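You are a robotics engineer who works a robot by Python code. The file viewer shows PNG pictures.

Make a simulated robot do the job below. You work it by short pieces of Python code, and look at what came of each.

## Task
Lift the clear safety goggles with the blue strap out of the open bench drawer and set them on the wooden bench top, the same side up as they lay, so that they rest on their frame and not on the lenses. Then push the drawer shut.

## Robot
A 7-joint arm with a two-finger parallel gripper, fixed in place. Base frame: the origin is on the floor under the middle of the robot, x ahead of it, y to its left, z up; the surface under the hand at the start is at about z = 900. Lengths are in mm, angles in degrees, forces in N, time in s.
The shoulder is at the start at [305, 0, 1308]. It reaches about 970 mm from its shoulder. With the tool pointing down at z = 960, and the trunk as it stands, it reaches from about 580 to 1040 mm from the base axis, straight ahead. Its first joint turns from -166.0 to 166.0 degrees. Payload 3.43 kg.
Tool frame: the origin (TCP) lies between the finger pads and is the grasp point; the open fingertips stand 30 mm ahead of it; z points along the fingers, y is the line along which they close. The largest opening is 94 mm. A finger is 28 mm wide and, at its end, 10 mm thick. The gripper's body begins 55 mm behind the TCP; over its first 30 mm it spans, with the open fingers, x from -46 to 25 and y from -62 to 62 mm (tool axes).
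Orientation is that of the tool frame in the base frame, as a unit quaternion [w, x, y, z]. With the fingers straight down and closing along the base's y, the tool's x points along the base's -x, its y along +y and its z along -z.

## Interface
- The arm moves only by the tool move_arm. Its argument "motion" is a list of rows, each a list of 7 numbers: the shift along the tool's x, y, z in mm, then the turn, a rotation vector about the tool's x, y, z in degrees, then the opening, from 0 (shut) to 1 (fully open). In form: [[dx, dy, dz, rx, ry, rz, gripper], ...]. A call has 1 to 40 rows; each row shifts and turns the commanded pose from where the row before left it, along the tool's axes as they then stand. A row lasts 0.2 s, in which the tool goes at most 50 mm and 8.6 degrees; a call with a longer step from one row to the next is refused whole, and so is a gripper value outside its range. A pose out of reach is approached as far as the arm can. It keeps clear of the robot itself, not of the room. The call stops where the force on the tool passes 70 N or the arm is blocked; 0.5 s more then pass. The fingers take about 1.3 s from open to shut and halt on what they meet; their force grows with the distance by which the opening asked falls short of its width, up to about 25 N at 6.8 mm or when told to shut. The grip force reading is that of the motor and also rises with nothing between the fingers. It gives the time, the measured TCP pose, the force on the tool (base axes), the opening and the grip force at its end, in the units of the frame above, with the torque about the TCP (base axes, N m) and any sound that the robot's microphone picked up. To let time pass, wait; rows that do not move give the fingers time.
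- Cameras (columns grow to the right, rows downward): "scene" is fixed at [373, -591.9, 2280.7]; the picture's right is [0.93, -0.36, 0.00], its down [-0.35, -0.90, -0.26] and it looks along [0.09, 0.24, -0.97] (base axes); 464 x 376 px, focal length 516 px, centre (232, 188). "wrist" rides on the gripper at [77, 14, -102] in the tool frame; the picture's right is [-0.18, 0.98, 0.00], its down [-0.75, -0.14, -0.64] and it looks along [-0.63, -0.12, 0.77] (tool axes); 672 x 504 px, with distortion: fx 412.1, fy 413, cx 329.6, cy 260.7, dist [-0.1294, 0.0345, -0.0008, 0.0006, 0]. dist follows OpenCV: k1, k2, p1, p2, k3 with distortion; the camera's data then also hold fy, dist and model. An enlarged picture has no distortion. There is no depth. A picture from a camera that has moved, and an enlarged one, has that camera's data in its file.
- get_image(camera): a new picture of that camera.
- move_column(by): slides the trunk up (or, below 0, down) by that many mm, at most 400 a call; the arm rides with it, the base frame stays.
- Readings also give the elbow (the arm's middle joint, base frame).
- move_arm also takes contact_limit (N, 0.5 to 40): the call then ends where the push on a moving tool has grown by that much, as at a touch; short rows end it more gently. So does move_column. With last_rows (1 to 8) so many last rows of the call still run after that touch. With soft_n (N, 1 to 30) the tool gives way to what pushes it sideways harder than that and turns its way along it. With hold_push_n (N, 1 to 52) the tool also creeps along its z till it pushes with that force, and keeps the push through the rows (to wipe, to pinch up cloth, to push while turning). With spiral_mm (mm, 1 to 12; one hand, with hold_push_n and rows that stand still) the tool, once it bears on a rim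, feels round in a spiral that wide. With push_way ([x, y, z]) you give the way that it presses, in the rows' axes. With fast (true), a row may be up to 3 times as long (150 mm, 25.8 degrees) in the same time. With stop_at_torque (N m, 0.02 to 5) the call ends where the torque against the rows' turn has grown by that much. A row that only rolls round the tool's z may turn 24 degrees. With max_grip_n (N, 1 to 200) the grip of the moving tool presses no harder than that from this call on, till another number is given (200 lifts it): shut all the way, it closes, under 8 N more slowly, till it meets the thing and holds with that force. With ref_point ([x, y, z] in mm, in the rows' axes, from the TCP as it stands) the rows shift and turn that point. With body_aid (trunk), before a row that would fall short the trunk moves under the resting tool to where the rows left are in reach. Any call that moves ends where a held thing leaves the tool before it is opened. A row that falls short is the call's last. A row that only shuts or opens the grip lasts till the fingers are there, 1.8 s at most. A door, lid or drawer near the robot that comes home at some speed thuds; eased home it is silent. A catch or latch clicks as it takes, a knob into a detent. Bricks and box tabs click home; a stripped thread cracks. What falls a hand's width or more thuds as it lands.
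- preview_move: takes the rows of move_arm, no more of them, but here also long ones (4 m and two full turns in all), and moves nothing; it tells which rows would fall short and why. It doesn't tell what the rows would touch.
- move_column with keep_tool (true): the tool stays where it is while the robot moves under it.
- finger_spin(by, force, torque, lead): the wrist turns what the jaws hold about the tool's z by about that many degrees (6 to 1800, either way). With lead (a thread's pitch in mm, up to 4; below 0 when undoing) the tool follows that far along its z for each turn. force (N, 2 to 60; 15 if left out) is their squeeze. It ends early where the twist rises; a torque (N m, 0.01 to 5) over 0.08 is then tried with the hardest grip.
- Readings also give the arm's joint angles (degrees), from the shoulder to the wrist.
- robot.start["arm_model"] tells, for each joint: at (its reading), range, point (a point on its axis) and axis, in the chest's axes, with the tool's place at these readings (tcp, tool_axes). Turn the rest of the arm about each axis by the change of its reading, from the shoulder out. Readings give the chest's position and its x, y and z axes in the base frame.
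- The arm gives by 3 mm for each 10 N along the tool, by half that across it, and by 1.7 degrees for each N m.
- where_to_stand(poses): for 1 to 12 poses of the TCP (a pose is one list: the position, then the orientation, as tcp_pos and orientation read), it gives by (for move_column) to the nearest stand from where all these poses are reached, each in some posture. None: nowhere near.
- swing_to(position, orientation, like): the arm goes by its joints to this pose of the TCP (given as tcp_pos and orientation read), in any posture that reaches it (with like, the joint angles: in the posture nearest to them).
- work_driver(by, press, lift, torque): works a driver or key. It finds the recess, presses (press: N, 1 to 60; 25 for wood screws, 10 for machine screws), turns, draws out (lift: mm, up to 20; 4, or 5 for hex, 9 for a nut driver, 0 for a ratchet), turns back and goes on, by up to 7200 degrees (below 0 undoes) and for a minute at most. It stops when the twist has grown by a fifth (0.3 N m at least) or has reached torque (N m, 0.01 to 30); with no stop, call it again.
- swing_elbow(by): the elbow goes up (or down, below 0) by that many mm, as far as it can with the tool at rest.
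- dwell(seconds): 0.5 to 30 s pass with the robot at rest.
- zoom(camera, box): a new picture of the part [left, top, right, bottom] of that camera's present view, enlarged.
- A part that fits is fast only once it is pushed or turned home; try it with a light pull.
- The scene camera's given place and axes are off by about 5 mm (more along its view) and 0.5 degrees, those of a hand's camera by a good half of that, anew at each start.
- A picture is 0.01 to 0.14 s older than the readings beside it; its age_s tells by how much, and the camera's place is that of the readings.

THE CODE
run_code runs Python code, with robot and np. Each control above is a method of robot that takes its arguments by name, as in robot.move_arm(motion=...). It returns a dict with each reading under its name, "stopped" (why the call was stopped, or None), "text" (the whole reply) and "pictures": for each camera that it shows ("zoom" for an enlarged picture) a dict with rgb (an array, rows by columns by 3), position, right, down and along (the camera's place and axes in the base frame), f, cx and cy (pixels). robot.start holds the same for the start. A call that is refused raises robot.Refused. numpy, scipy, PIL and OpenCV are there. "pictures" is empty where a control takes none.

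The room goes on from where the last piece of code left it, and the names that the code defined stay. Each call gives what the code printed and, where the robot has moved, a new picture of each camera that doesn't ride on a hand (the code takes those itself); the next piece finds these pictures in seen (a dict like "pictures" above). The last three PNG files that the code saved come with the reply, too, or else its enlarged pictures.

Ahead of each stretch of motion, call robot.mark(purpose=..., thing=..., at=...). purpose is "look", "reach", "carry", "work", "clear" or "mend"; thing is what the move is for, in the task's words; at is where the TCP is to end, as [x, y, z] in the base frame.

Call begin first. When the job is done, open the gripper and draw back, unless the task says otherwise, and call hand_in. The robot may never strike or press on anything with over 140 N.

Request:
begin()

```text
The code runs in /workdir/runs/start0.
time: 0.0
tcp_pos: [682.0, 141.8, 1189.3]
orientation: [-0.001, 0.0, 1.0, -0.001]
contact_force: [0.0, -0.7, 0.5]
moment: [-0.01, 0.0, 0.0]
width: 93.9
grip_force: 0.0
joint angles: [32.9, 79.5, -68.0, 127.1, 94.8, -113.8, 93.1]
elbow: [659.7, -187.3, 1250.6]
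trunk travel left (down, up): [-423.0, 67.0]
chest position: [308.0, 0.2, 1306.7]
chest axes: [[1.0, 0.0, -0.0016], [0.0, 1.0, 0.0], [0.0016, 0.0, 1.0]]
at 0 s; pictures: scene
```

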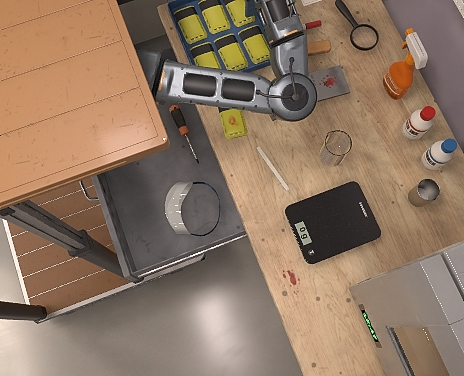

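```python
from PIL import Image
print({k:v for k,v in robot.start.items() if k not in ('pictures',)})
for k,p in robot.start['pictures'].items():
    print(k,{a:b for a,b in p.items() if a!='rgb'})
def save(p,name,scale=1):
    im=Image.fromarray(p['rgb'])
    if scale!=1: im=im.resize((int(im.width*scale),int(im.height*scale)),Image.LANCZOS)
    im.save(name)
r=robot.get_image(camera='scene'); S0=r['pictures']['scene']; save(S0,'scene.png',2.5)
r=robot.zoom(camera='scene',box=[140,160,250,260]); Z=r['pictures']['zoom']; save(Z,'z1.png'); print(Z['rgb'].shape,{a:b for a,b in Z.items() if a!='rgb'})
r=robot.get_image(camera='wrist'); W0=r['pictures']['wrist']; save(W0,'w0.png');print({a:b for a,b in W0.items() if a!='rgb'})
```

```text
{'stopped': None, 'text': 'time: 0.0\ntcp_pos: [682.0, 141.8, 1189.3]\norientation: [-0.001, 0.0, 1.0, -0.001]\ncontact_force: [0.0, -0.7, 0.5]\nmoment: [-0.01, 0.0, 0.0]\nwidth: 93.9\ngrip_force: 0.0\njoint angles: [32.9, 79.5, -68.0, 127.1, 94.8, -113.8, 93.1]\nelbow: [659.7, -187.3, 1250.6]\ntrunk travel left (down, up): [-423.0, 67.0]\nchest position: [308.0, 0.2, 1306.7]\nchest axes: [[1.0, 0.0, -0.0016], [0.0, 1.0, 0.0], [0.0016, 0.0, 1.0]]', 'time': 0.0, 'tcp_pos': [682.0, 141.8, 1189.3], 'orientation': [-0.001, 0.0, 1.0, -0.001], 'contact_force': [0.0, -0.7, 0.5], 'moment': [-0.01, 0.0, 0.0], 'width': 93.9, 'grip_force': 0.0, 'joint angles': [32.9, 79.5, -68.0, 127.1, 94.8, -113.8, 93.1], 'elbow': [659.7, -187.3, 1250.6], 'trunk travel left (down, up)': [-423.0, 67.0], 'chest position': [308.0, 0.2, 1306.7], 'chest axes': [[1.0, 0.0, -0.0016], [0.0, 1.0, 0.0], [0.0016, 0.0, 1.0]], 'arm_model': {'at': [32.95, 79.55, -67.98, 127.09, 94.84, -113.81, 93.12], 'range': [[-164.0, 164.0], [-84.0, 124.0], [-147.0, 147.0], [2.0, 147.0], [-164.0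, 164.0], [-115.0, 115.0], [-172.0, 172.0]], 'point': [[-2.2, -0.1, 101.3], [-2.1, -0.1, 1.3], [97.7, -64.7, -20.4], [352.3, -186.6, -56.8], [385.5, -81.4, -7.6], [373.1, 140.5, 90.5], [373.3, 140.5, 20.5]], 'axis': [[0.0016, 0.0, -1.0], [-0.5439, -0.8392, -0.0009], [0.8255, -0.5348, -0.1801], [-0.0643, -0.4062, 0.9115], [-0.0507, 0.9136, 0.4035], [0.9985, 0.0545, 0.0021], [0.0021, 0.0, -1.0]], 'slides': [False, False, False, False, False, False, False], 'tcp': [373.6, 140.5, -114.5], 'tool_axes': [[-1.0, -0.0001, -0.0021], [-0.0001, 1.0, 0.0], [0.0021, 0.0, -1.0]]}}
scene {'position': array([ 373. , -591.9, 2280.7]), 'right': array([ 0.9341, -0.3571,  0.    ]), 'down': array([-0.3452, -0.9031, -0.2553]), 'along': array([ 0.0911,  0.2384, -0.9669]), 'f': 516.5, 'cx': 232.0, 'cy': 188.0, 'age_s': 0.019}
wrist {'position': array([ 605. ,  153.9, 1291.3]), 'right': array([ 0.1833,  0.983 , -0.0019]), 'down': array([ 0.7546, -0.1395,  0.6413]), 'along': array([ 0.6302, -0.119 , -0.7673]), 'f': 412.1, 'cx': 329.6, 'cy': 260.7, 'fy': 413.0, 'dist': array([-0.1294,  0.0345, -0.0008,  0.0006,  0.    ]), 'model': 'radial', 'age_s': 0.022}
(376, 464, 3) {'position': array([ 373. , -591.9, 2280.7]), 'right': array([ 0.9341, -0.3571,  0.    ]), 'down': array([-0.3452, -0.9031, -0.2553]), 'along': array([ 0.0911,  0.2384, -0.9669]), 'f': 1942.1, 'cx': 371.1, 'cy': 105.3, 'age_s': 0.019}
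{'position': array([ 605. ,  153.9, 1291.3]), 'right': array([ 0.1833,  0.983 , -0.0019]), 'down': array([ 0.7546, -0.1395,  0.6413]), 'along': array([ 0.6302, -0.119 , -0.7673]), 'f': 412.1, 'cx': 329.6, 'cy': 260.7, 'fy': 413.0, 'dist': array([-0.1294,  0.0345, -0.0008,  0.0006,  0.    ]), 'model': 'radial', 'age_s': 0.022}
at 0 s; pictures: scene.png, z1.png, w0.png
```

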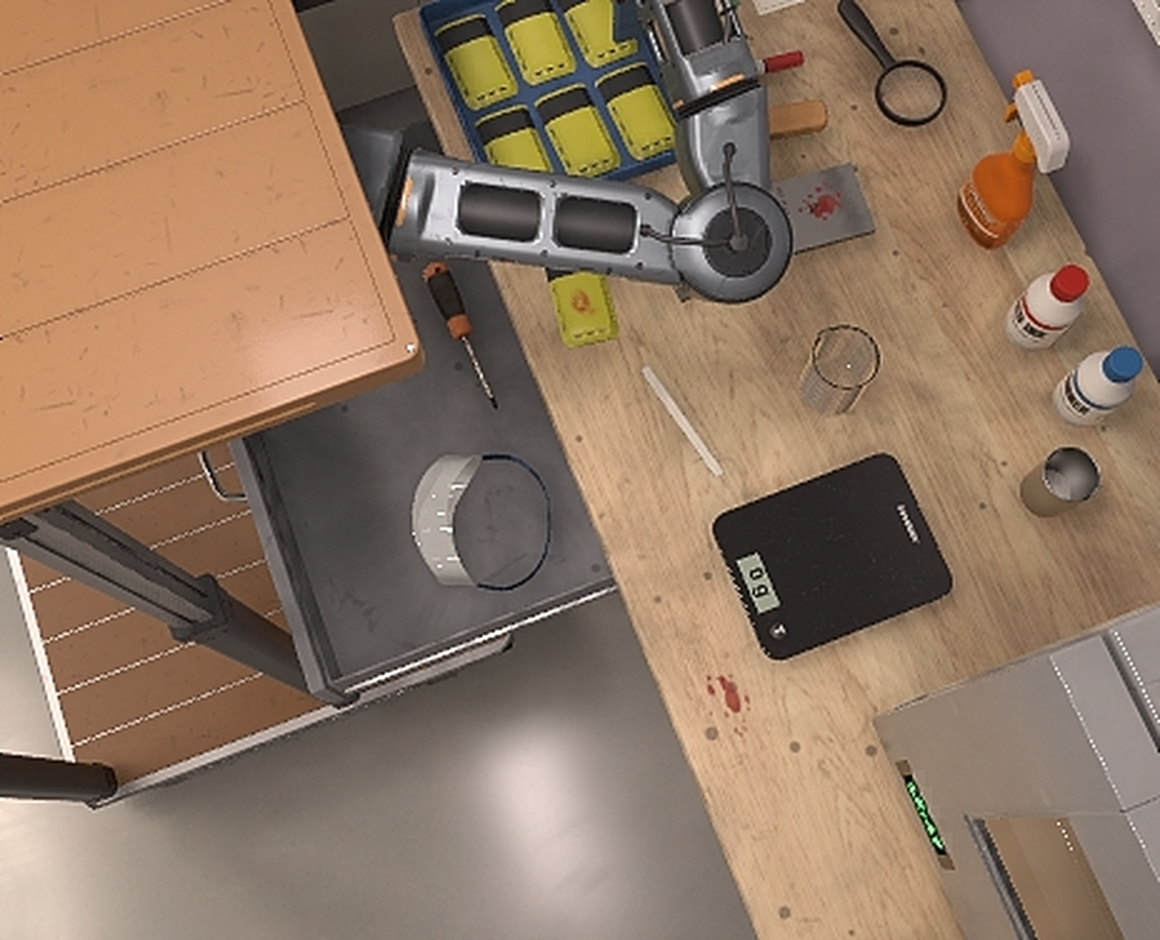

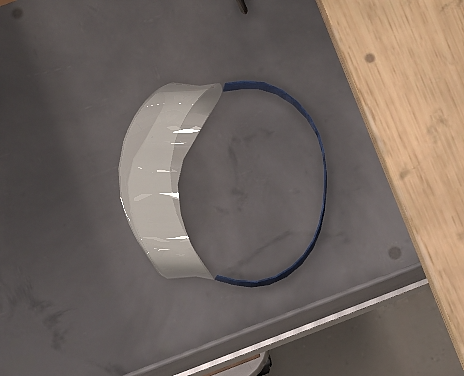

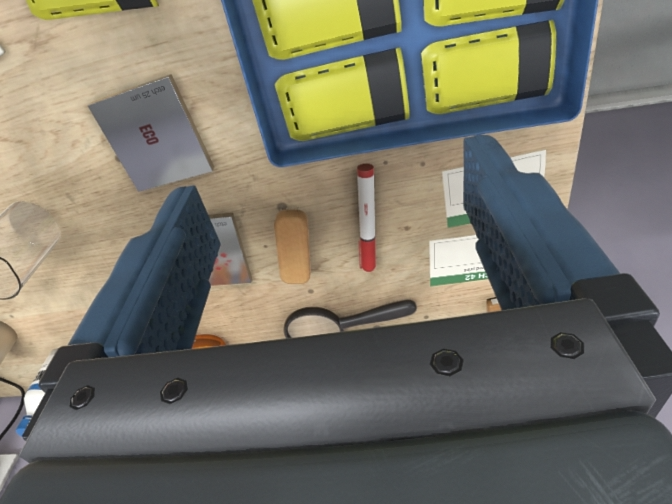

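```python
import cv2
def ray(p,u,v):
    if p.get('dist') is not None and 'dist' in p:
        K=np.array([[p['f'],0,p['cx']],[0,p['fy'],p['cy']],[0,0,1]])
        x,y=cv2.undistortPoints(np.array([[[u,v]]],float),K,np.array(p['dist'],float))[0,0]
    else:
        x=(u-p['cx'])/p['f']; y=(v-p['cy'])/p['f']
    d=np.array(p['along'])+x*np.array(p['right'])+y*np.array(p['down'])
    return np.array(p['position'],float),d/np.linalg.norm(d)
def onz(p,u,v,z):
    o,d=ray(p,u,v); return o+d*(z-o[2])/d[2]
def proj(p,P):
    d=np.array(P,float)-p['position']
    x=d@p['right']/(d@p['along']); y=d@p['down']/(d@p['along'])
    if 'dist' in p:
        k1,k2,p1,p2,k3=p['dist']; r2=x*x+y*y; s=1+k1*r2+k2*r2*r2+k3*r2**3
        x,y=x*s+2*p1*x*y+p2*(r2+2*x*x), y*s+p1*(r2+2*y*y)+2*p2*x*y
        return np.array([p['cx']+p['f']*x,p['cy']+p['fy']*y])
    return np.array([p['cx']+p['f']*x,p['cy']+p['f']*y])
np.set_printoptions(precision=1,suppress=True)
for n,(u,v) in dict(edge1=(395,20),edge2=(615,585),edge3=(757,938),rod1=(646,368),rod2=(720,474),scaleA=(712,520),scaleB=(772,662),scaleC=(955,590),scaleD=(890,450),stain=(725,695),mach=(875,715),yel=(590,345),beaker=(830,400)).items():
    print(n,onz(S0,u/2.5,v/2.5,900))
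for z in (750,800,850):
  print(z)
  for n,(u,v) in dict(g_top=(460,455),g_bot=(460,585),g_left=(413,520),g_in=(455,520),strap=(550,520),dr_corner=(335,700),dr_side=(612,585),dr_front=(238,440),handle=(215,490),sd=(495,405)).items():
    print(' ',n,onz(S0,u/2.5,v/2.5,z))
r=robot.zoom(camera='scene',box=[155,172,230,242]); Z1=r['pictures']['zoom']; save(Z1,'z1.png',2)
r=robot.zoom(camera='scene',box=[60,160,180,300]); Z2=r['pictures']['zoom']; save(Z2,'z2.png',2)
r=robot.zoom(camera='scene',box=[120,200,280,320]); Z3=r['pictures']['zoom']; save(Z3,'z3.png',2)
```

```text
edge1 [495.  358.5 900. ]
edge2 [ 492.5 -385.   900. ]
edge3 [ 495.5 -771.6  900. ]
rod1 [ 615.3 -166.8  900. ]
rod2 [ 646. -311.  900.]
scaleA [ 617.9 -355.9  900. ]
scaleB [ 618.5 -521.8  900. ]
scaleC [ 833.4 -521.1  900. ]
scaleD [ 832.8 -352.9  900. ]
stain [ 558.4 -536.   900. ]
mach [ 698.  -611.7  900. ]
yel [ 566.1 -118.5  900. ]
beaker [ 794.1 -275.8  900. ]
750
  g_top [ 386.2 -144.   750. ]
  g_bot [ 332.1 -296.2  750. ]
  g_left [ 305.5 -200.7  750. ]
  g_in [ 353.1 -218.9  750. ]
  strap [ 460.8 -260.1  750. ]
  dr_corner [ 149.8 -372.2  750. ]
  dr_side [ 502.2 -361.3  750. ]
  dr_front [136.8 -28.1 750. ]
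  handle [ 91.9 -78.9 750. ]
  sd [448.4 -98.8 750. ]
800
  g_top [ 385.8 -158.6  800. ]
  g_bot [ 333.4 -305.9  800. ]
  g_left [ 307.7 -213.5  800. ]
  g_in [ 353.8 -231.1  800. ]
  strap [ 457.9 -270.9  800. ]
  dr_corner [ 157.1 -379.4  800. ]
  dr_side [ 497.9 -368.8  800. ]
  dr_front [144.5 -46.5 800. ]
  handle [101.1 -95.7 800. ]
  sd [ 445.9 -114.9  800. ]
850
  g_top [ 385.3 -173.2  850. ]
  g_bot [ 334.8 -315.6  850. ]
  g_left [ 309.9 -226.3  850. ]
  g_in [ 354.4 -243.3  850. ]
  strap [ 455.1 -281.8  850. ]
  dr_corner [ 164.4 -386.6  850. ]
  dr_side [ 493.7 -376.3  850. ]
  dr_front [152.2 -64.9 850. ]
  handle [ 110.3 -112.4  850. ]
  sd [ 443.5 -131.   850. ]
at 0 s; pictures: z1.png, z2.png, z3.png
```

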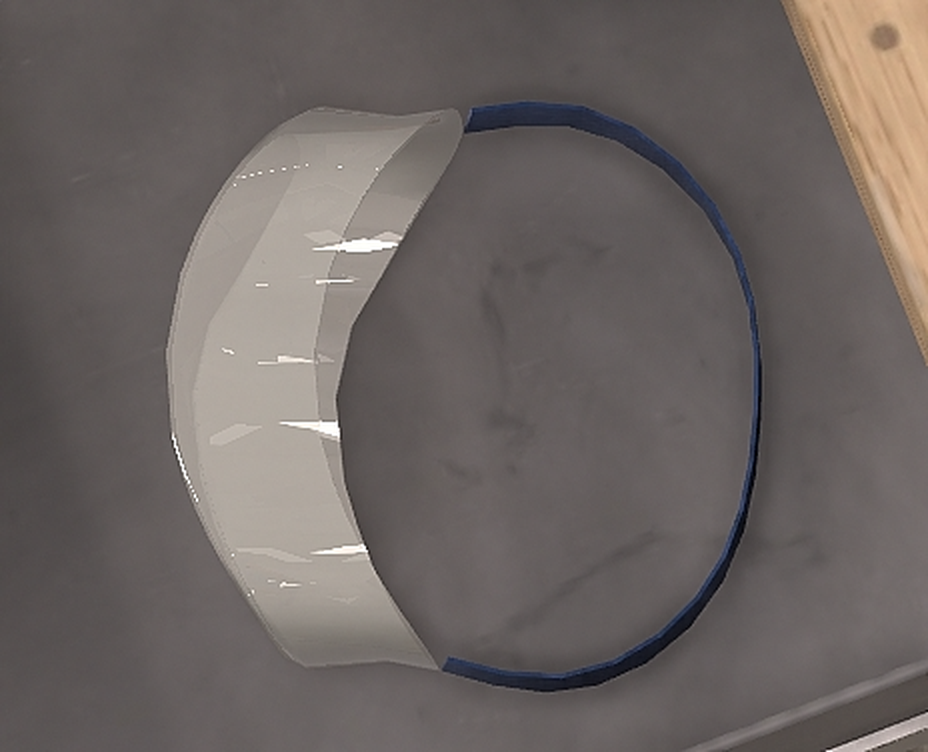

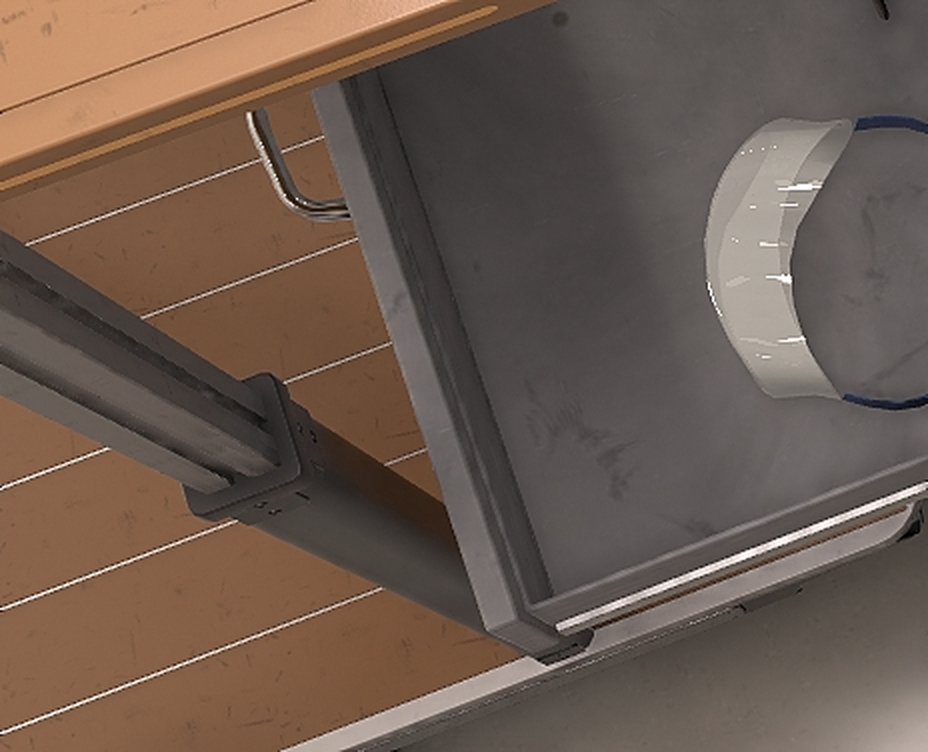

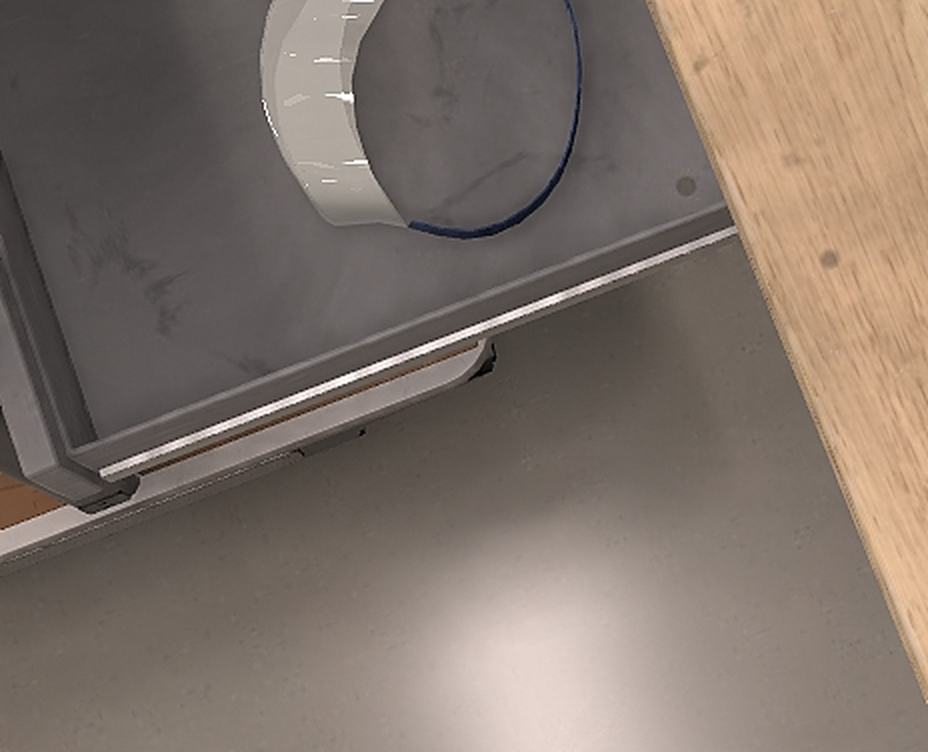

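```python
from PIL import ImageDraw
def projN(p,P):
    d=P-p['position']; w=d@p['along']
    x=d@p['right']/w; y=d@p['down']/w
    if 'dist' in p:
        k1,k2,p1,p2,k3=p['dist']; r2=x*x+y*y; s=1+k1*r2+k2*r2*r2
        x,y=x*s+2*p1*x*y+p2*(r2+2*x*x), y*s+p1*(r2+2*y*y)+2*p2*x*y
        u,v=p['cx']+p['f']*x,p['cy']+p['fy']*y
    else: u,v=p['cx']+p['f']*x,p['cy']+p['f']*y
    u=np.where(w>0,u,-99); return u,v
def ortho(p,z,x0,x1,y0,y1,s=1.0,grid=100,name=None):
    xs=np.arange(x1,x0,-1/s); ys=np.arange(y1,y0,-1/s)
    X,Y=np.meshgrid(xs,ys,indexing='ij')
    u,v=projN(p,np.stack([X,Y,np.full_like(X,z)],-1))
    im=cv2.remap(p['rgb'],(u-0.5).astype(np.float32),(v-0.5).astype(np.float32),cv2.INTER_CUBIC)
    im=Image.fromarray(im); d=ImageDraw.Draw(im,'RGBA')
    for x in range(int(np.ceil(x0/grid)*grid),int(x1),grid):
        d.line([(0,(x1-x)*s),(im.width,(x1-x)*s)],fill=(0,255,255,90)); d.text((2,(x1-x)*s),str(x),fill=(255,255,0,255))
    for y in range(int(np.ceil(y0/grid)*grid),int(y1),grid):
        d.line([((y1-y)*s,0),((y1-y)*s,im.height)],fill=(0,255,255,90)); d.text(((y1-y)*s+2,2),str(y),fill=(255,255,0,255))
    if name: im.save(name)
    return im
ortho(S0,900,400,1200,-950,400,0.9,name='o1.png')
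ortho(W0,900,400,1200,-950,400,0.9,name='o2.png')
r=robot.zoom(camera='scene',box=[260,210,464,376]); Z4=r['pictures']['zoom']; save(Z4,'z4.png',2)
```

```text
at 0 s; pictures: o1.png, o2.png, z4.png
```

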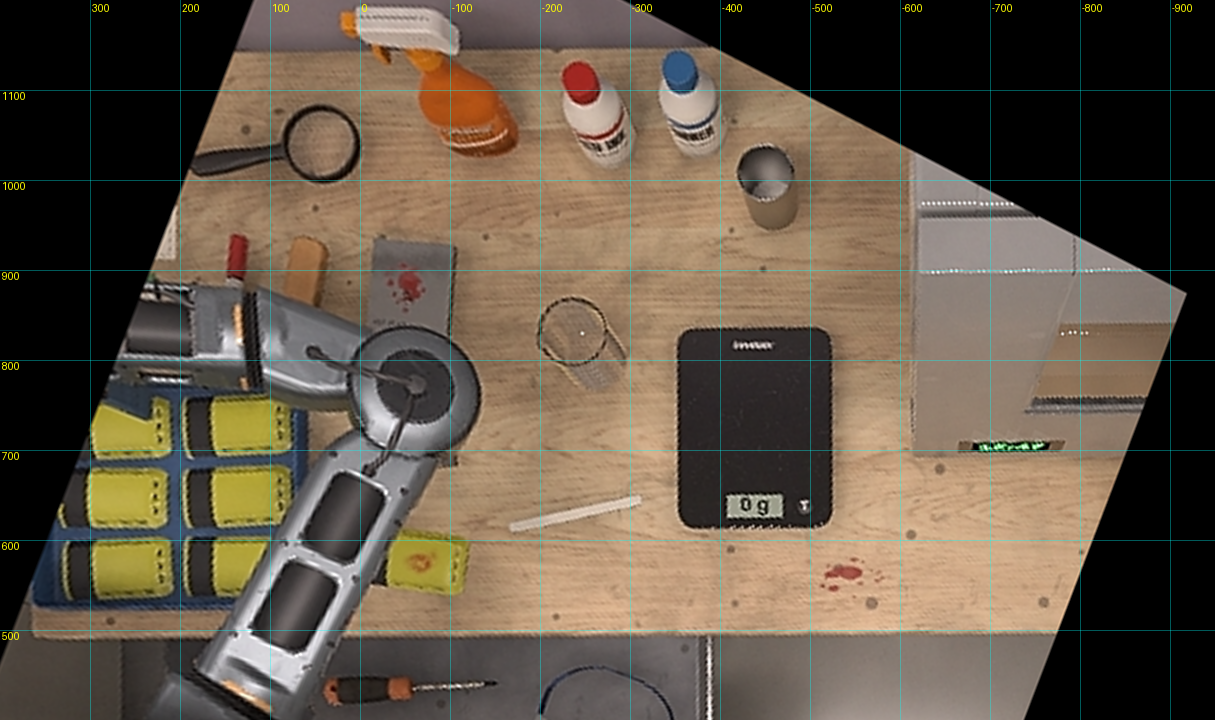

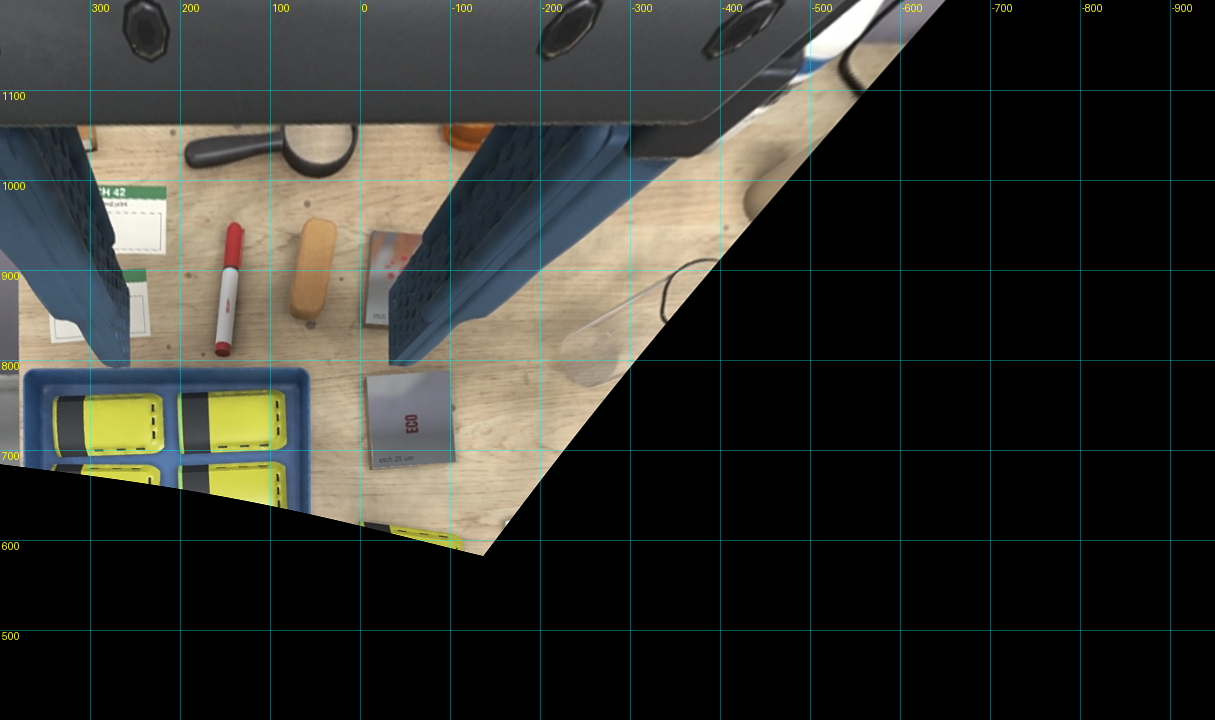

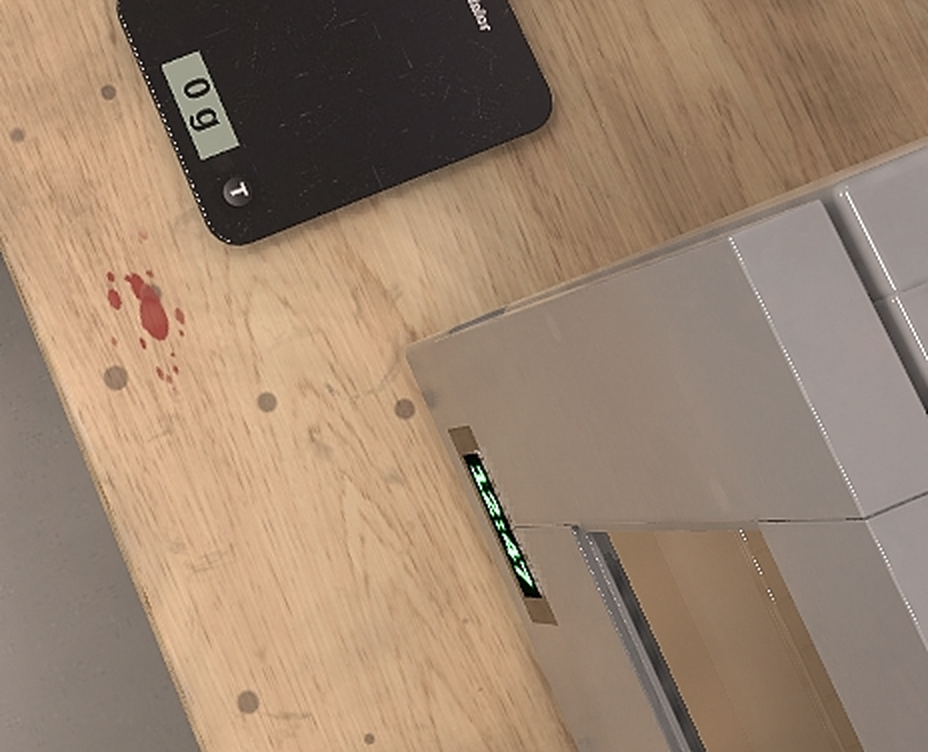

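```python
from scipy.spatial.transform import Rotation as R, Slerp
from scipy.interpolate import CubicSpline
AM=robot.start['arm_model']
def fk(q,chest):
    pts=[np.array(p,float) for p in AM['point']]+[np.array(AM['tcp'],float)]
    ax=[np.array(a,float) for a in AM['axis']]
    T=np.array(AM['tool_axes'],float).T
    for i in range(7):
        r=R.from_rotvec(ax[i]/np.linalg.norm(ax[i])*np.radians(q[i]-AM['at'][i]))
        for j in range(i+1,8): pts[j]=pts[i]+r.apply(pts[j]-pts[i])
        for j in range(i+1,7): ax[j]=r.apply(ax[j])
        T=r.as_matrix()@T
    return np.array(pts)+chest,T
q=list(AM['at'])
for e in (2,20,60,127,140,147):
    q[3]=e; P,_=fk(q,np.zeros(3)); print(e,np.linalg.norm(P[5]-P[1]))
for z in (200,300,400): print('post',z,onz(S0,345/2.5,695/2.5,z),onz(S0,105/2.5,785/2.5,z),onz(S0,512/2.5,645/2.5,z))
for z in (1450,1500,1550): print('top',z,onz(S0,420/2.5,350/2.5,z),onz(S0,40/2.5,520/2.5,z))
for n,(u,v) in dict(a1=(468,120),a2=(445,665),c1=(315,107),c2=(305,665),front=(167,362),front_low=(192,395),inn=(316,365),inn_low=(337,398),back=(760,400)).items():
    print(n,onz(Z1,u/2,v/2,780),onz(Z1,u/2,v/2,810),onz(Z1,u/2,v/2,840))
def q2R(q): return R.from_quat([q[1],q[2],q[3],q[0]])
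def R2q(r): x,y,z,w=r.as_quat(); return [float(w),float(x),float(y),float(z)]
R0=R.from_matrix(np.diag([-1,1,-1.]))
def Rz(a): return R.from_euler('z',a,degrees=True)
def Ry(a): return R.from_euler('y',a,degrees=True)
for yaw in (67,-113):
    o=R2q(Rz(yaw)*R0)
    print(yaw,robot.where_to_stand(poses=[[330,-225,820]+o,[330,-225,930]+o,[360,-330,990]+o,[545,-650,945]+o])['text'])
```

```text
2 761.2429767688766
20 762.0451002310873
60 697.5752654708675
127 410.99043141117915
140 336.02071962158976
147 293.9559376132165
post 200 [  86.9 -291.5  200. ] [-307.8 -289.8  200. ] [ 362.9 -311.8  200. ]
post 300 [ 100.7 -305.9  300. ] [-275.1 -304.3  300. ] [ 363.4 -325.3  300. ]
post 400 [ 114.4 -320.4  400. ] [-242.3 -318.8  400. ] [ 363.8 -338.7  400. ]
top 1450 [ 379.5 -269.  1450. ] [ 106.9 -291.9 1450. ]
top 1500 [ 379.2 -288.5 1500. ] [ 122.9 -309.9 1500. ]
top 1550 [ 378.8 -307.9 1550. ] [ 138.9 -328.  1550. ]
a1 [ 409.6 -165.8  780. ] [ 408.9 -174.3  810. ] [ 408.2 -182.8  840. ]
a2 [ 351.4 -308.8  780. ] [ 351.9 -314.5  810. ] [ 352.3 -320.1  840. ]
c1 [ 370.8 -146.9  780. ] [ 370.9 -155.8  810. ] [ 370.9 -164.7  840. ]
c2 [ 315.7 -295.2  780. ] [ 316.8 -301.1  810. ] [ 318. -307.  840.]
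front [ 308.1 -201.4  780. ] [ 309.4 -209.2  810. ] [ 310.7 -217.   840. ]
front_low [ 311.5 -212.7  780. ] [ 312.8 -220.3  810. ] [ 314.  -227.9  840. ]
inn [ 346.4 -217.   780. ] [ 347.  -224.5  810. ] [ 347.5 -232.   840. ]
inn_low [ 348.7 -227.9  780. ] [ 349.2 -235.1  810. ] [ 349.7 -242.4  840. ]
back [ 457.9 -270.2  780. ] [ 456.2 -276.6  810. ] [ 454.5 -283.1  840. ]
67 by: None
-113 by: None
at 0 s; pictures: scene
```

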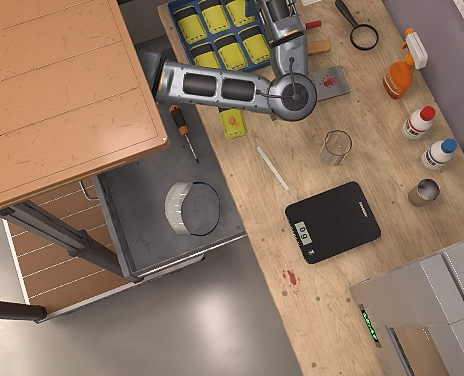

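```python
for yaw in (69,-111):
    o=R2q(Rz(yaw)*R0)
    for p in ([330,-220,790],[330,-220,820],[330,-220,870],[330,-220,930],[330,-220,980],[360,-330,990],[400,-300,990],[450,-220,990],[545,-650,945],[545,-650,990]):
        print(yaw,p,robot.where_to_stand(poses=[p+o])['text'])
```

```text
69 [330, -220, 790] by: 0.0
69 [330, -220, 820] by: 0.0
69 [330, -220, 870] by: 0.0
69 [330, -220, 930] by: None
69 [330, -220, 980] by: None
69 [360, -330, 990] by: -100.0
69 [400, -300, 990] by: -100.0
69 [450, -220, 990] by: -300.0
69 [545, -650, 945] by: -100.0
69 [545, -650, 990] by: -100.0
-111 [330, -220, 790] by: 0.0
-111 [330, -220, 820] by: 0.0
-111 [330, -220, 870] by: 0.0
-111 [330, -220, 930] by: None
-111 [330, -220, 980] by: None
-111 [360, -330, 990] by: 0.0
-111 [400, -300, 990] by: 0.0
-111 [450, -220, 990] by: -300.0
-111 [545, -650, 945] by: -100.0
-111 [545, -650, 990] by: -100.0
at 0 s; pictures: scene
```

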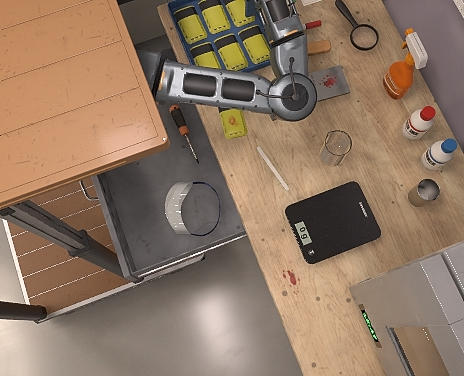

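```python
from scipy.interpolate import PchipInterpolator
last=robot.start
def cur(): return np.array(last['tcp_pos'],float), q2R(last['orientation'])
def plan(wps,grip,start=None,vmax=42,wmax=7.5,ease=True,nmin=2):
    p0,r0=start if start is not None else cur()
    P=np.array([p0]+[np.array(w[0],float) for w in wps]); Rs=[r0]+[w[1] for w in wps]
    d=[max(np.linalg.norm(P[i+1]-P[i])/vmax,np.degrees((Rs[i].inv()*Rs[i+1]).magnitude())/wmax,1e-3) for i in range(len(wps))]
    t=np.r_[0,np.cumsum(d)]
    sp=PchipInterpolator(t,P); sl=Slerp(t,R.concatenate(Rs))
    n=max(nmin,int(np.ceil(t[-1]))+(2 if ease else 0))
    while True:
        w=np.ones(n)
        if ease:
            for i in range(n): w[i]=min(1,(i+1)/3,(n-i)/3)
        s=np.clip(np.r_[0,np.cumsum(w)]/w.sum()*t[-1],0,t[-1])
        pp=sp(s); rr=sl(s); rows=[]
        for i in range(n):
            rows.append([*map(float,rr[i].inv().apply(pp[i+1]-pp[i])),*map(float,np.degrees((rr[i].inv()*rr[i+1]).as_rotvec())),float(grip)])
        a=np.array(rows)
        if np.linalg.norm(a[:,:3],axis=1).max()<min(49.5,vmax*1.2) and np.linalg.norm(a[:,3:6],axis=1).max()<8.5: return rows
        n+=1
def Y(a): return Rz(a)*R0
for yaw in (69,-111):
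    rows=plan([([640,-130,1150],Y(yaw*.4)),([490,-310,1080],Y(yaw*.8)),([335,-320,1000],Y(yaw)),([330,-222,890],Y(yaw)),([330,-222,810],Y(yaw))],1)
    print(len(rows)); print(robot.preview_move(motion=rows)['text'])
```

```text
25
would fall short: row 15, 16, 17, 18, 19, 20, 21, 22, 23, 24, 25 (row 15: the arm would meet the robot's body; short by 20.0 mm and 2.0 degrees; another posture of the arm reaches the last pose; with body_aid the robot looks for a place from which the rows are in reach)
26
would fall short: row 16, 17, 18, 19, 20, 21, 22, 23, 24, 25, 26 (row 16: the arm would meet the robot's body; short by 30.0 mm and 4.0 degrees; another posture of the arm reaches the last pose; with body_aid the robot looks for a place from which the rows are in reach)
at 0 s; pictures: scene
```

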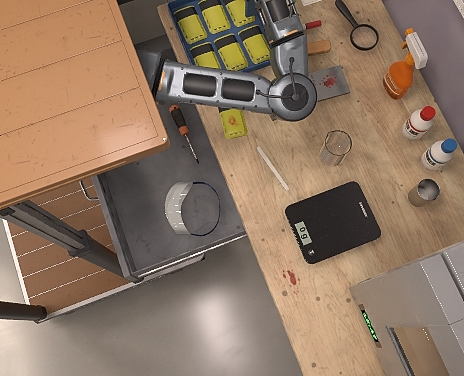

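```python
def pv(wps,grip=1,**k):
    rows=plan(wps,grip,**k)
    r=robot.preview_move(motion=rows); return len(rows),r['text']
def longrows(wps,grip=1,start=None):
    p,r=start if start is not None else cur(); rows=[]
    for P,Rr in wps:
        P=np.array(P,float)
        rows.append([*map(float,r.inv().apply(P-p)),*map(float,np.degrees((r.inv()*Rr).as_rotvec())),grip]); p,r=P,Rr
    return rows
def Rx(a): return R.from_euler('x',a,degrees=True)
for yaw in (69,-111):
    print('yaw',yaw)
    print('A',pv([([600,-60,1060],Y(yaw*.5)),([480,-200,970],Y(yaw*.9)),([330,-222,890],Y(yaw)),([330,-222,810],Y(yaw))]))
    print('B',pv([([560,50,1020],Ry(25)*Y(yaw*.5)),([420,-60,900],Ry(20)*Y(yaw*.9)),([330,-222,890],Y(yaw)),([330,-222,810],Y(yaw))]))
    print('C',pv([([560,-50,1020],Ry(25)*Y(yaw*.5)),([420,-200,930],Ry(20)*Y(yaw*.9)),([330,-222,890],Y(yaw)),([330,-222,810],Y(yaw))]))
r=robot.preview_move(motion=longrows([([600,-60,1060],Y(30))])); print(r)
```

```text
yaw 69
A (20, 'would fall short: row 14, 15, 16 (row 14: joint 4 at its end (1 is at the shoulder); short by 46.0 mm and 2.0 degrees; another posture of the arm reaches the last pose; with body_aid the robot looks for a place from which the rows are in reach)')
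B (22, 'would fall short: row 14, 15, 16, 17, 18, 19 (row 14: joint 4 at its end (1 is at the shoulder); short by 34.0 mm and 4.0 degrees; another posture of the arm reaches the last pose; with body_aid the robot looks for a place from which the rows are in reach)')
C (19, "would fall short: row 16, 17, 18, 19 (row 16: the arm would meet the robot's body; short by 15.0 mm and 4.0 degrees; another posture of the arm reaches the last pose; with body_aid the robot looks for a place from which the rows are in reach)")
yaw -111
A (23, 'would fall short: row 17, 18, 19, 20 (row 17: joint 4 at its end (1 is at the shoulder); short by 33.0 mm and 2.0 degrees; another posture of the arm reaches the last pose; with body_aid the robot looks for a place from which the rows are in reach)')
B (25, 'would fall short: row 17, 18, 19, 20, 21, 22 (row 17: joint 4 at its end (1 is at the shoulder); short by 29.0 mm and 6.0 degrees; another posture of the arm reaches the last pose; with body_aid the robot looks for a place from which the rows are in reach)')
C (21, "would fall short: row 18, 20, 21 (row 18: the arm would meet the robot's body; short by 17.0 mm and 5.0 degrees; another posture of the arm reaches the last pose; with body_aid the robot looks for a place from which the rows are in reach)")
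{'stopped': None, 'text': 'every row is in reach', 'every row is in reach': '', 'pictures': {}}
at 0 s; pictures: scene
```

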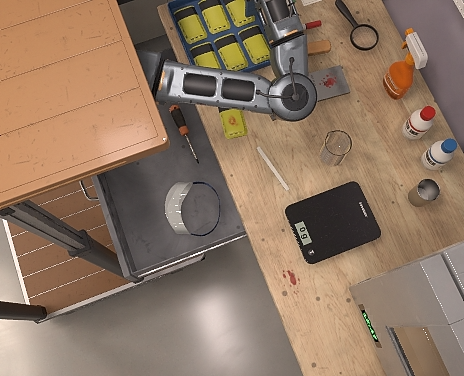

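```python
from scipy.optimize import least_squares
RNG=np.array(AM['range'])
def jac(q,chest):
    P,T=fk(q,chest); J=np.zeros((6,7))
    for i in range(7):
        q2=np.array(q,float); q2[i]+=0.01; P2,T2=fk(q2,chest)
        J[:3,i]=(P2[7]-P[7])/1000/np.radians(0.01); J[3:,i]=R.from_matrix(T2@T.T).as_rotvec()/np.radians(0.01)
    return P,T,J
def ikstep(q,p,r,chest):
    q=np.array(q,float)
    for it in range(8):
        P,T,J=jac(q,chest)
        e=np.r_[(p-P[7])/1000,R.from_matrix(r.as_matrix()@T.T).as_rotvec()]
        if np.linalg.norm(e)<5e-4: break
        q+=np.degrees(J.T@np.linalg.solve(J@J.T+1e-4*np.eye(6),e))
    return q
def sim(rows,q,chest,start,every=2):
    p,r=start
    for i,row in enumerate(rows):
        p=p+r.apply(row[:3]); r=r*R.from_rotvec(np.radians(row[3:6]))
        q=ikstep(q,p,r,chest); P,_=fk(q,chest)
        if i%every==every-1 or i==len(rows)-1: print(i+1,p.round(),q.round(),'elbow',P[3].round(),'LIM' if ((q<RNG[:,0])|(q>RNG[:,1])).any() else '')
    return q,(p,r)
ch=np.array([308,0,1306.7+62]); st=cur()
q=ikstep(AM['at'],st[0],st[1],ch)
yaw=-111
for wps in ([([570,-40,1060],Y(yaw*.55)),([440,-160,960],Y(yaw)),([330,-222,890],Y(yaw)),([330,-222,810],Y(yaw))],
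            [([330,-222,900],Y(yaw)),([400,-290,990],Y(yaw)),([545,-655,1000],Y(yaw)),([545,-655,945],Y(yaw))],
            [([545,-655,1020],Y(yaw)),([330,-260,980],Ry(15)*Y(-140)),([130,-60,930],Ry(30)*Y(-180)),([60,-30,830],Ry(30)*Y(-180))],
            [([450,-30,830],Ry(30)*Y(-180))]):
    q,st=sim(plan(wps,1,start=st),q,ch,st); print()
```

```text
2 [ 671.  118. 1174.] [  39.   72.  -77.  132.   84. -112.   96.] elbow [ 628. -215. 1252.] 
4 [ 648.   73. 1143.] [  49.   67.  -82.  138.   80. -112.  107.] elbow [ 581. -256. 1221.] 
6 [ 621.   30. 1112.] [  60.   63.  -87.  142.   75. -113.  115.] elbow [ 522. -291. 1190.] 
8 [ 593.  -11. 1082.] [  72.   60.  -95.  146.   69. -113.  122.] elbow [ 450. -317. 1163.] 
10 [ 562.  -50. 1053.] [  86.   57. -103.  149.   62. -111.  126.] elbow [ 368. -330. 1145.] LIM
12 [ 529.  -85. 1025.] [ 100.   57. -112.  150.   55. -109.  129.] elbow [ 283. -330. 1137.] LIM
14 [ 493. -119.  997.] [ 115.   58. -120.  150.   49. -104.  132.] elbow [ 198. -316. 1141.] LIM
16 [ 450. -153.  967.] [ 129.   61. -128.  148.   44.  -97.  134.] elbow [ 117. -285. 1154.] LIM
18 [ 383. -194.  934.] [ 142.   70. -134.  144.   42.  -84.  124.] elbow [  34. -250. 1204.] 
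20 [ 330. -222.  890.] [ 148.   74. -140.  137.   41.  -73.  115.] elbow [  -3. -220. 1229.] 
22 [ 330. -222.  826.] [ 148.   69. -144.  128.   36.  -68.  113.] elbow [  10. -212. 1193.] 
23 [ 330. -222.  810.] [ 148.   67. -145.  125.   35.  -67.  113.] elbow [  14. -210. 1185.] 

2 [ 330. -222.  849.] [ 148.   70. -143.  131.   37.  -70.  114.] elbow [   5. -214. 1206.] 
4 [ 332. -224.  914.] [ 148.   76. -137.  140.   43.  -74.  116.] elbow [  -6. -224. 1242.] 
6 [ 372. -259.  972.] [ 141.   78. -124.  141.   55.  -80.  118.] elbow [  23. -268. 1262.] 
8 [ 411. -308.  991.] [ 134.   78. -116.  134.   63.  -81.  116.] elbow [  59. -305. 1269.] 
10 [ 446. -378.  995.] [ 127.   78. -110.  122.   69.  -80.  110.] elbow [  97. -334. 1275.] 
12 [ 480. -465.  997.] [ 119.   79. -105.  105.   75.  -79.  100.] elbow [ 146. -361. 1281.] 
14 [ 511. -551.  999.] [ 111.   79. -101.   86.   79.  -78.   89.] elbow [ 204. -382. 1284.] 
16 [ 534. -619. 1000.] [101.  79. -98.  66.  83. -78.  77.] elbow [ 266. -394. 1285.] 
18 [ 545. -654. 1000.] [ 95.  78. -97.  53.  85. -78.  70.] elbow [ 308. -396. 1285.] 
20 [ 545. -655.  960.] [ 93.  75. -98.  48.  84. -75.  67.] elbow [ 323. -390. 1263.] 
21 [ 545. -655.  945.] [ 92.  74. -98.  46.  84. -74.  66.] elbow [ 329. -387. 1255.] 

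2 [ 545. -655.  992.] [ 95.  78. -97.  52.  84. -77.  69.] elbow [ 312. -395. 1280.] 
4 [ 543. -651. 1020.] [ 96.  80. -97.  56.  85. -80.  74.] elbow [ 301. -398. 1296.] 
6 [ 526. -615. 1017.] [102.  81. -99.  69.  82. -81.  87.] elbow [ 262. -396. 1299.] 
8 [ 496. -552. 1011.] [ 110.   81. -103.   87.   79.  -82.  102.] elbow [ 207. -386. 1300.] 
10 [ 456. -473. 1004.] [ 118.   81. -107.  104.   75.  -84.  117.] elbow [ 153. -368. 1299.] 
12 [ 410. -389.  996.] [ 126.   81. -112.  121.   70.  -87.  131.] elbow [ 105. -343. 1294.] 
14 [ 364. -311.  987.] [ 132.   81. -119.  133.   64.  -90.  143.] elbow [  65. -314. 1285.] 
16 [ 321. -248.  978.] [ 138.   80. -127.  142.   57.  -93.  153.] elbow [  33. -284. 1275.] 
18 [ 272. -189.  970.] [ 145.   79. -138.  149.   46.  -98.  166.] elbow [   1. -243. 1262.] LIM
20 [ 219. -132.  959.] [ 154.   79. -152.  153.   33. -100.  175.] elbow [ -35. -187. 1260.] LIM
22 [166. -85. 945.] [ 163.   81. -164.  152.   20.  -99.  182.] elbow [ -66. -127. 1273.] LIM
24 [120. -54. 923.] [ 169.   84. -172.  148.   12.  -94.  185.] elbow [ -82.  -80. 1289.] LIM
26 [ 79. -35. 866.] [ 171.   83. -177.  137.    7.  -84.  185.] elbow [ -85.  -61. 1284.] LIM
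28 [ 60. -30. 830.] [ 172.   81. -178.  131.    5.  -79.  185.] elbow [ -82.  -55. 1270.] LIM

2 [ 99. -30. 830.] [ 172.   77. -178.  133.    6.  -86.  185.] elbow [ -72.  -58. 1239.] LIM
4 [177. -30. 830.] [ 170.   66. -176.  135.    8.  -99.  186.] elbow [ -40.  -63. 1169.] LIM
6 [255. -30. 830.] [ 169.   54. -173.  135.    9. -111.  187.] elbow [  12.  -63. 1100.] LIM
8 [333. -30. 830.] [ 167.   41. -170.  131.   10. -121.  186.] elbow [  79.  -59. 1040.] LIM
10 [411. -30. 830.] [ 165.   29. -166.  126.    9. -128.  185.] elbow [155. -51. 998.] LIM
12 [450. -30. 830.] [ 164.   23. -164.  122.    8. -130.  184.] elbow [194. -44. 984.] LIM
at 0 s; pictures: none, as the robot has not moved
```

```python
P0,T0=fk(AM['at'],np.zeros(3))
def wrap(a): return (np.array(a)+180)%360-180
def ikall(p,r,chest,j3s=range(-145,146,15),seeds=14,rs=np.random.RandomState(0)):
    out=[]
    Rm=r.as_matrix(); W=np.array(p,float)-205*Rm[:,2]
    for j3 in j3s:
        sols=[]
        for s in range(seeds):
            x0=[rs.uniform(-160,160),rs.uniform(-80,120),rs.uniform(30,140)]
            f=lambda x: fk([x[0],x[1],j3,x[2],0,0,0],chest)[0][5]-W
            o=least_squares(f,x0,max_nfev=30)
            x=wrap(o.x)
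            if o.cost<1 and abs(x[0])<164 and -84<x[1]<124 and 10<x[2]<147 and not any(np.abs(x-y).max()<2 for y in sols): sols.append(x)
        for x in sols:
            ws=[]
            for x0 in ([90,-90,0],[-90,90,0],[90,90,0],[-90,-90,0],[0,-90,120],[0,90,120]):
                f=lambda w: R.from_matrix(Rm@fk([x[0],x[1],j3,x[2],*w],chest)[1].T).as_rotvec()*50
                o=least_squares(f,x0,max_nfev=30); w=wrap(o.x)
                if o.cost<0.1 and not any(np.abs(w-y).max()<2 for y in ws): ws.append(w)
            q=[x[0],x[1],j3,x[2]]
            out.append((np.array(q).round(),[w.round() for w in ws],fk(q+[0,0,0],chest)[0][3].round()))
    return out
import time; t=time.time()
for s in ikall([330,-222,810],Y(-111),np.array([308,0,1306.7]),j3s=(-145,-120,-90,-60,-30,0,30,60,90,120,145),seeds=5): print(s)
print(time.time()-t)
r=robot.zoom(camera='scene',box=[0,180,160,330]); Z5=r['pictures']['zoom']; save(Z5,'z5.png',2)
r=robot.zoom(camera='scene',box=[100,0,330,180]); Z6=r['pictures']['zoom']; save(Z6,'z6.png',2)
```

```text
(array([ 140.,   79., -145.,  134.]), [array([ 39., -64., 124.]), array([-141.,   64.,  -56.])], array([  25., -269., 1198.]))
(array([130., -29., -30., 134.]), [array([ -15., -108.,    3.]), array([ 165.,  108., -177.])], array([429., 115., 940.]))
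(array([ 84., -23.,   0., 134.]), [array([  -0., -111.,   27.]), array([ 180.,  111., -153.])], array([294., 123., 923.]))
(array([ 38., -29.,  30., 134.]), [array([  15., -108.,   51.]), array([-165.,  108., -129.])], array([163.,  87., 940.]))
(array([-40.,  32., 145., 134.]), [array([ -19., -106.,   -3.]), array([161., 106., 177.])], array([465., 105., 951.]))
(array([ 28.,  79., 145., 134.]), [array([-39., -64., -70.]), array([141.,  64., 110.])], array([ 638., -204., 1199.]))
0.9833078384399414
at 0 s; pictures: z5.png, z6.png
```

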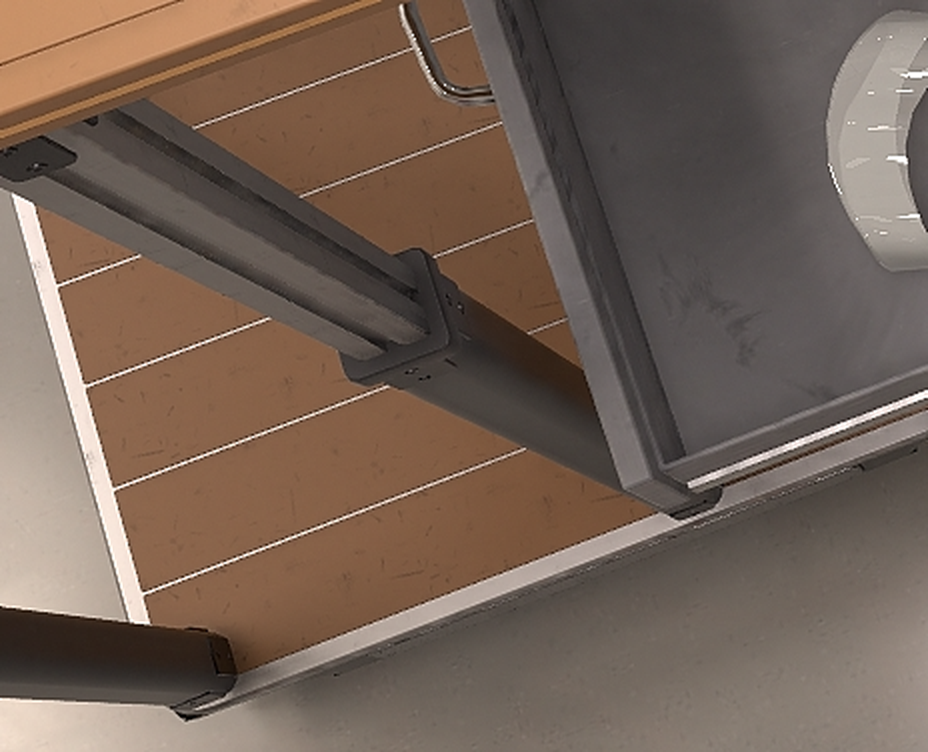

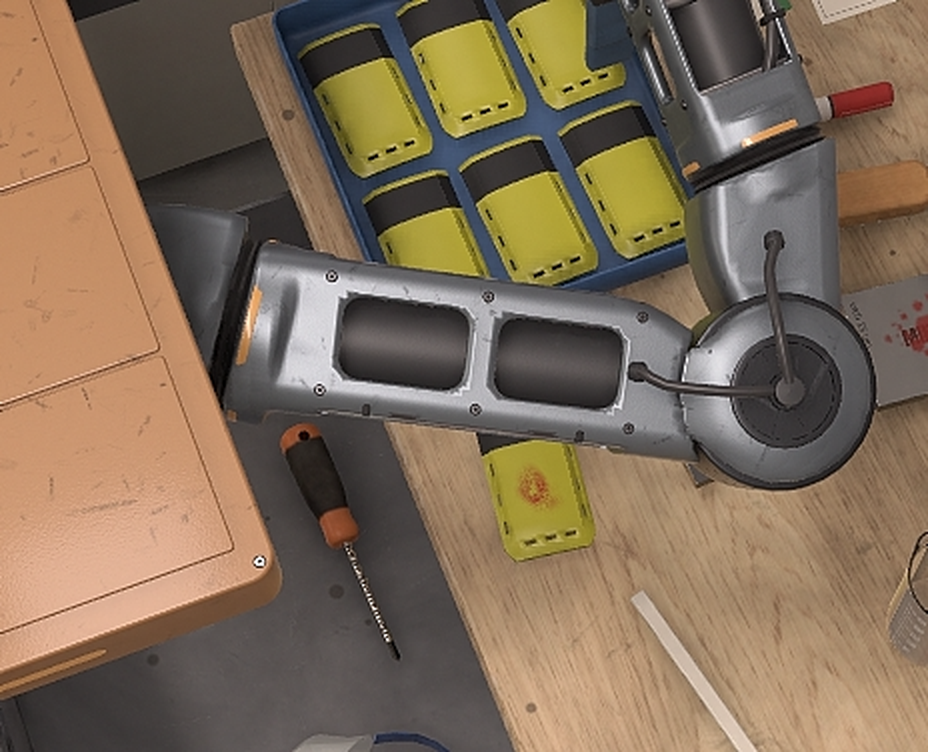

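```python
robot.mark(purpose='reach',thing='clear safety goggles with the blue strap',at=[330,-222,810])
last=robot.move_column(by=65,keep_tool=True); print(last['text'])
for yaw in (69,-111):
    print('yaw',yaw)
    t=time.time()
    print('A',pv([([600,-60,1060],Y(yaw*.5)),([480,-200,970],Y(yaw*.9)),([330,-222,890],Y(yaw)),([330,-222,810],Y(yaw))]))
    print('A2',pv([([640,-130,1100],Y(yaw*.4)),([490,-280,1000],Y(yaw*.8)),([330,-222,890],Y(yaw)),([330,-222,810],Y(yaw))]))
    print(time.time()-t)
```

```text
time: 1.6
tcp_pos: [682.9, 140.9, 1188.9]
orientation: [-0.001, 0.0, 1.0, -0.001]
contact_force: [-1.0, 0.2, 0.2]
moment: [0.0, -0.01, 0.01]
width: 93.9
grip_force: 0.1
joint angles: [35.2, 74.2, -75.4, 128.6, 86.2, -111.1, 90.6]
elbow: [647.0, -197.0, 1269.4]
trunk travel left (down, up): [-488.0, 2.0]
chest position: [308.3, -0.6, 1368.2]
chest axes: [[1.0, 0.0, -0.0016], [0.0, 1.0, 0.0], [0.0016, 0.0, 1.0]]
yaw 69
A (20, "would fall short: row 16, 17, 18, 19, 20 (row 16: the arm would meet the robot's body; short by 25.0 mm and 1.0 degrees; another posture of the arm reaches the last pose; with body_aid the robot looks for a place from which the rows are in reach)")
A2 (22, "would fall short: row 18, 19, 20, 21, 22 (row 18: the arm would meet the robot's body; short by 20.0 mm and 1.0 degrees; another posture of the arm reaches the last pose; with body_aid the robot looks for a place from which the rows are in reach)")
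1.5225815773010254
yaw -111
A (23, "would fall short: row 19, 20, 21, 22, 23 (row 19: the arm would meet the robot's body; short by 25.0 mm and 2.0 degrees; another posture of the arm reaches the last pose; with body_aid the robot looks for a place from which the rows are in reach)")
A2 (23, "would fall short: row 19, 20, 21, 22, 23 (row 19: the arm would meet the robot's body; short by 30.0 mm and 3.0 degrees; another posture of the arm reaches the last pose; with body_aid the robot looks for a place from which the rows are in reach)")
1.3850059509277344
at 2 s; pictures: scene
```

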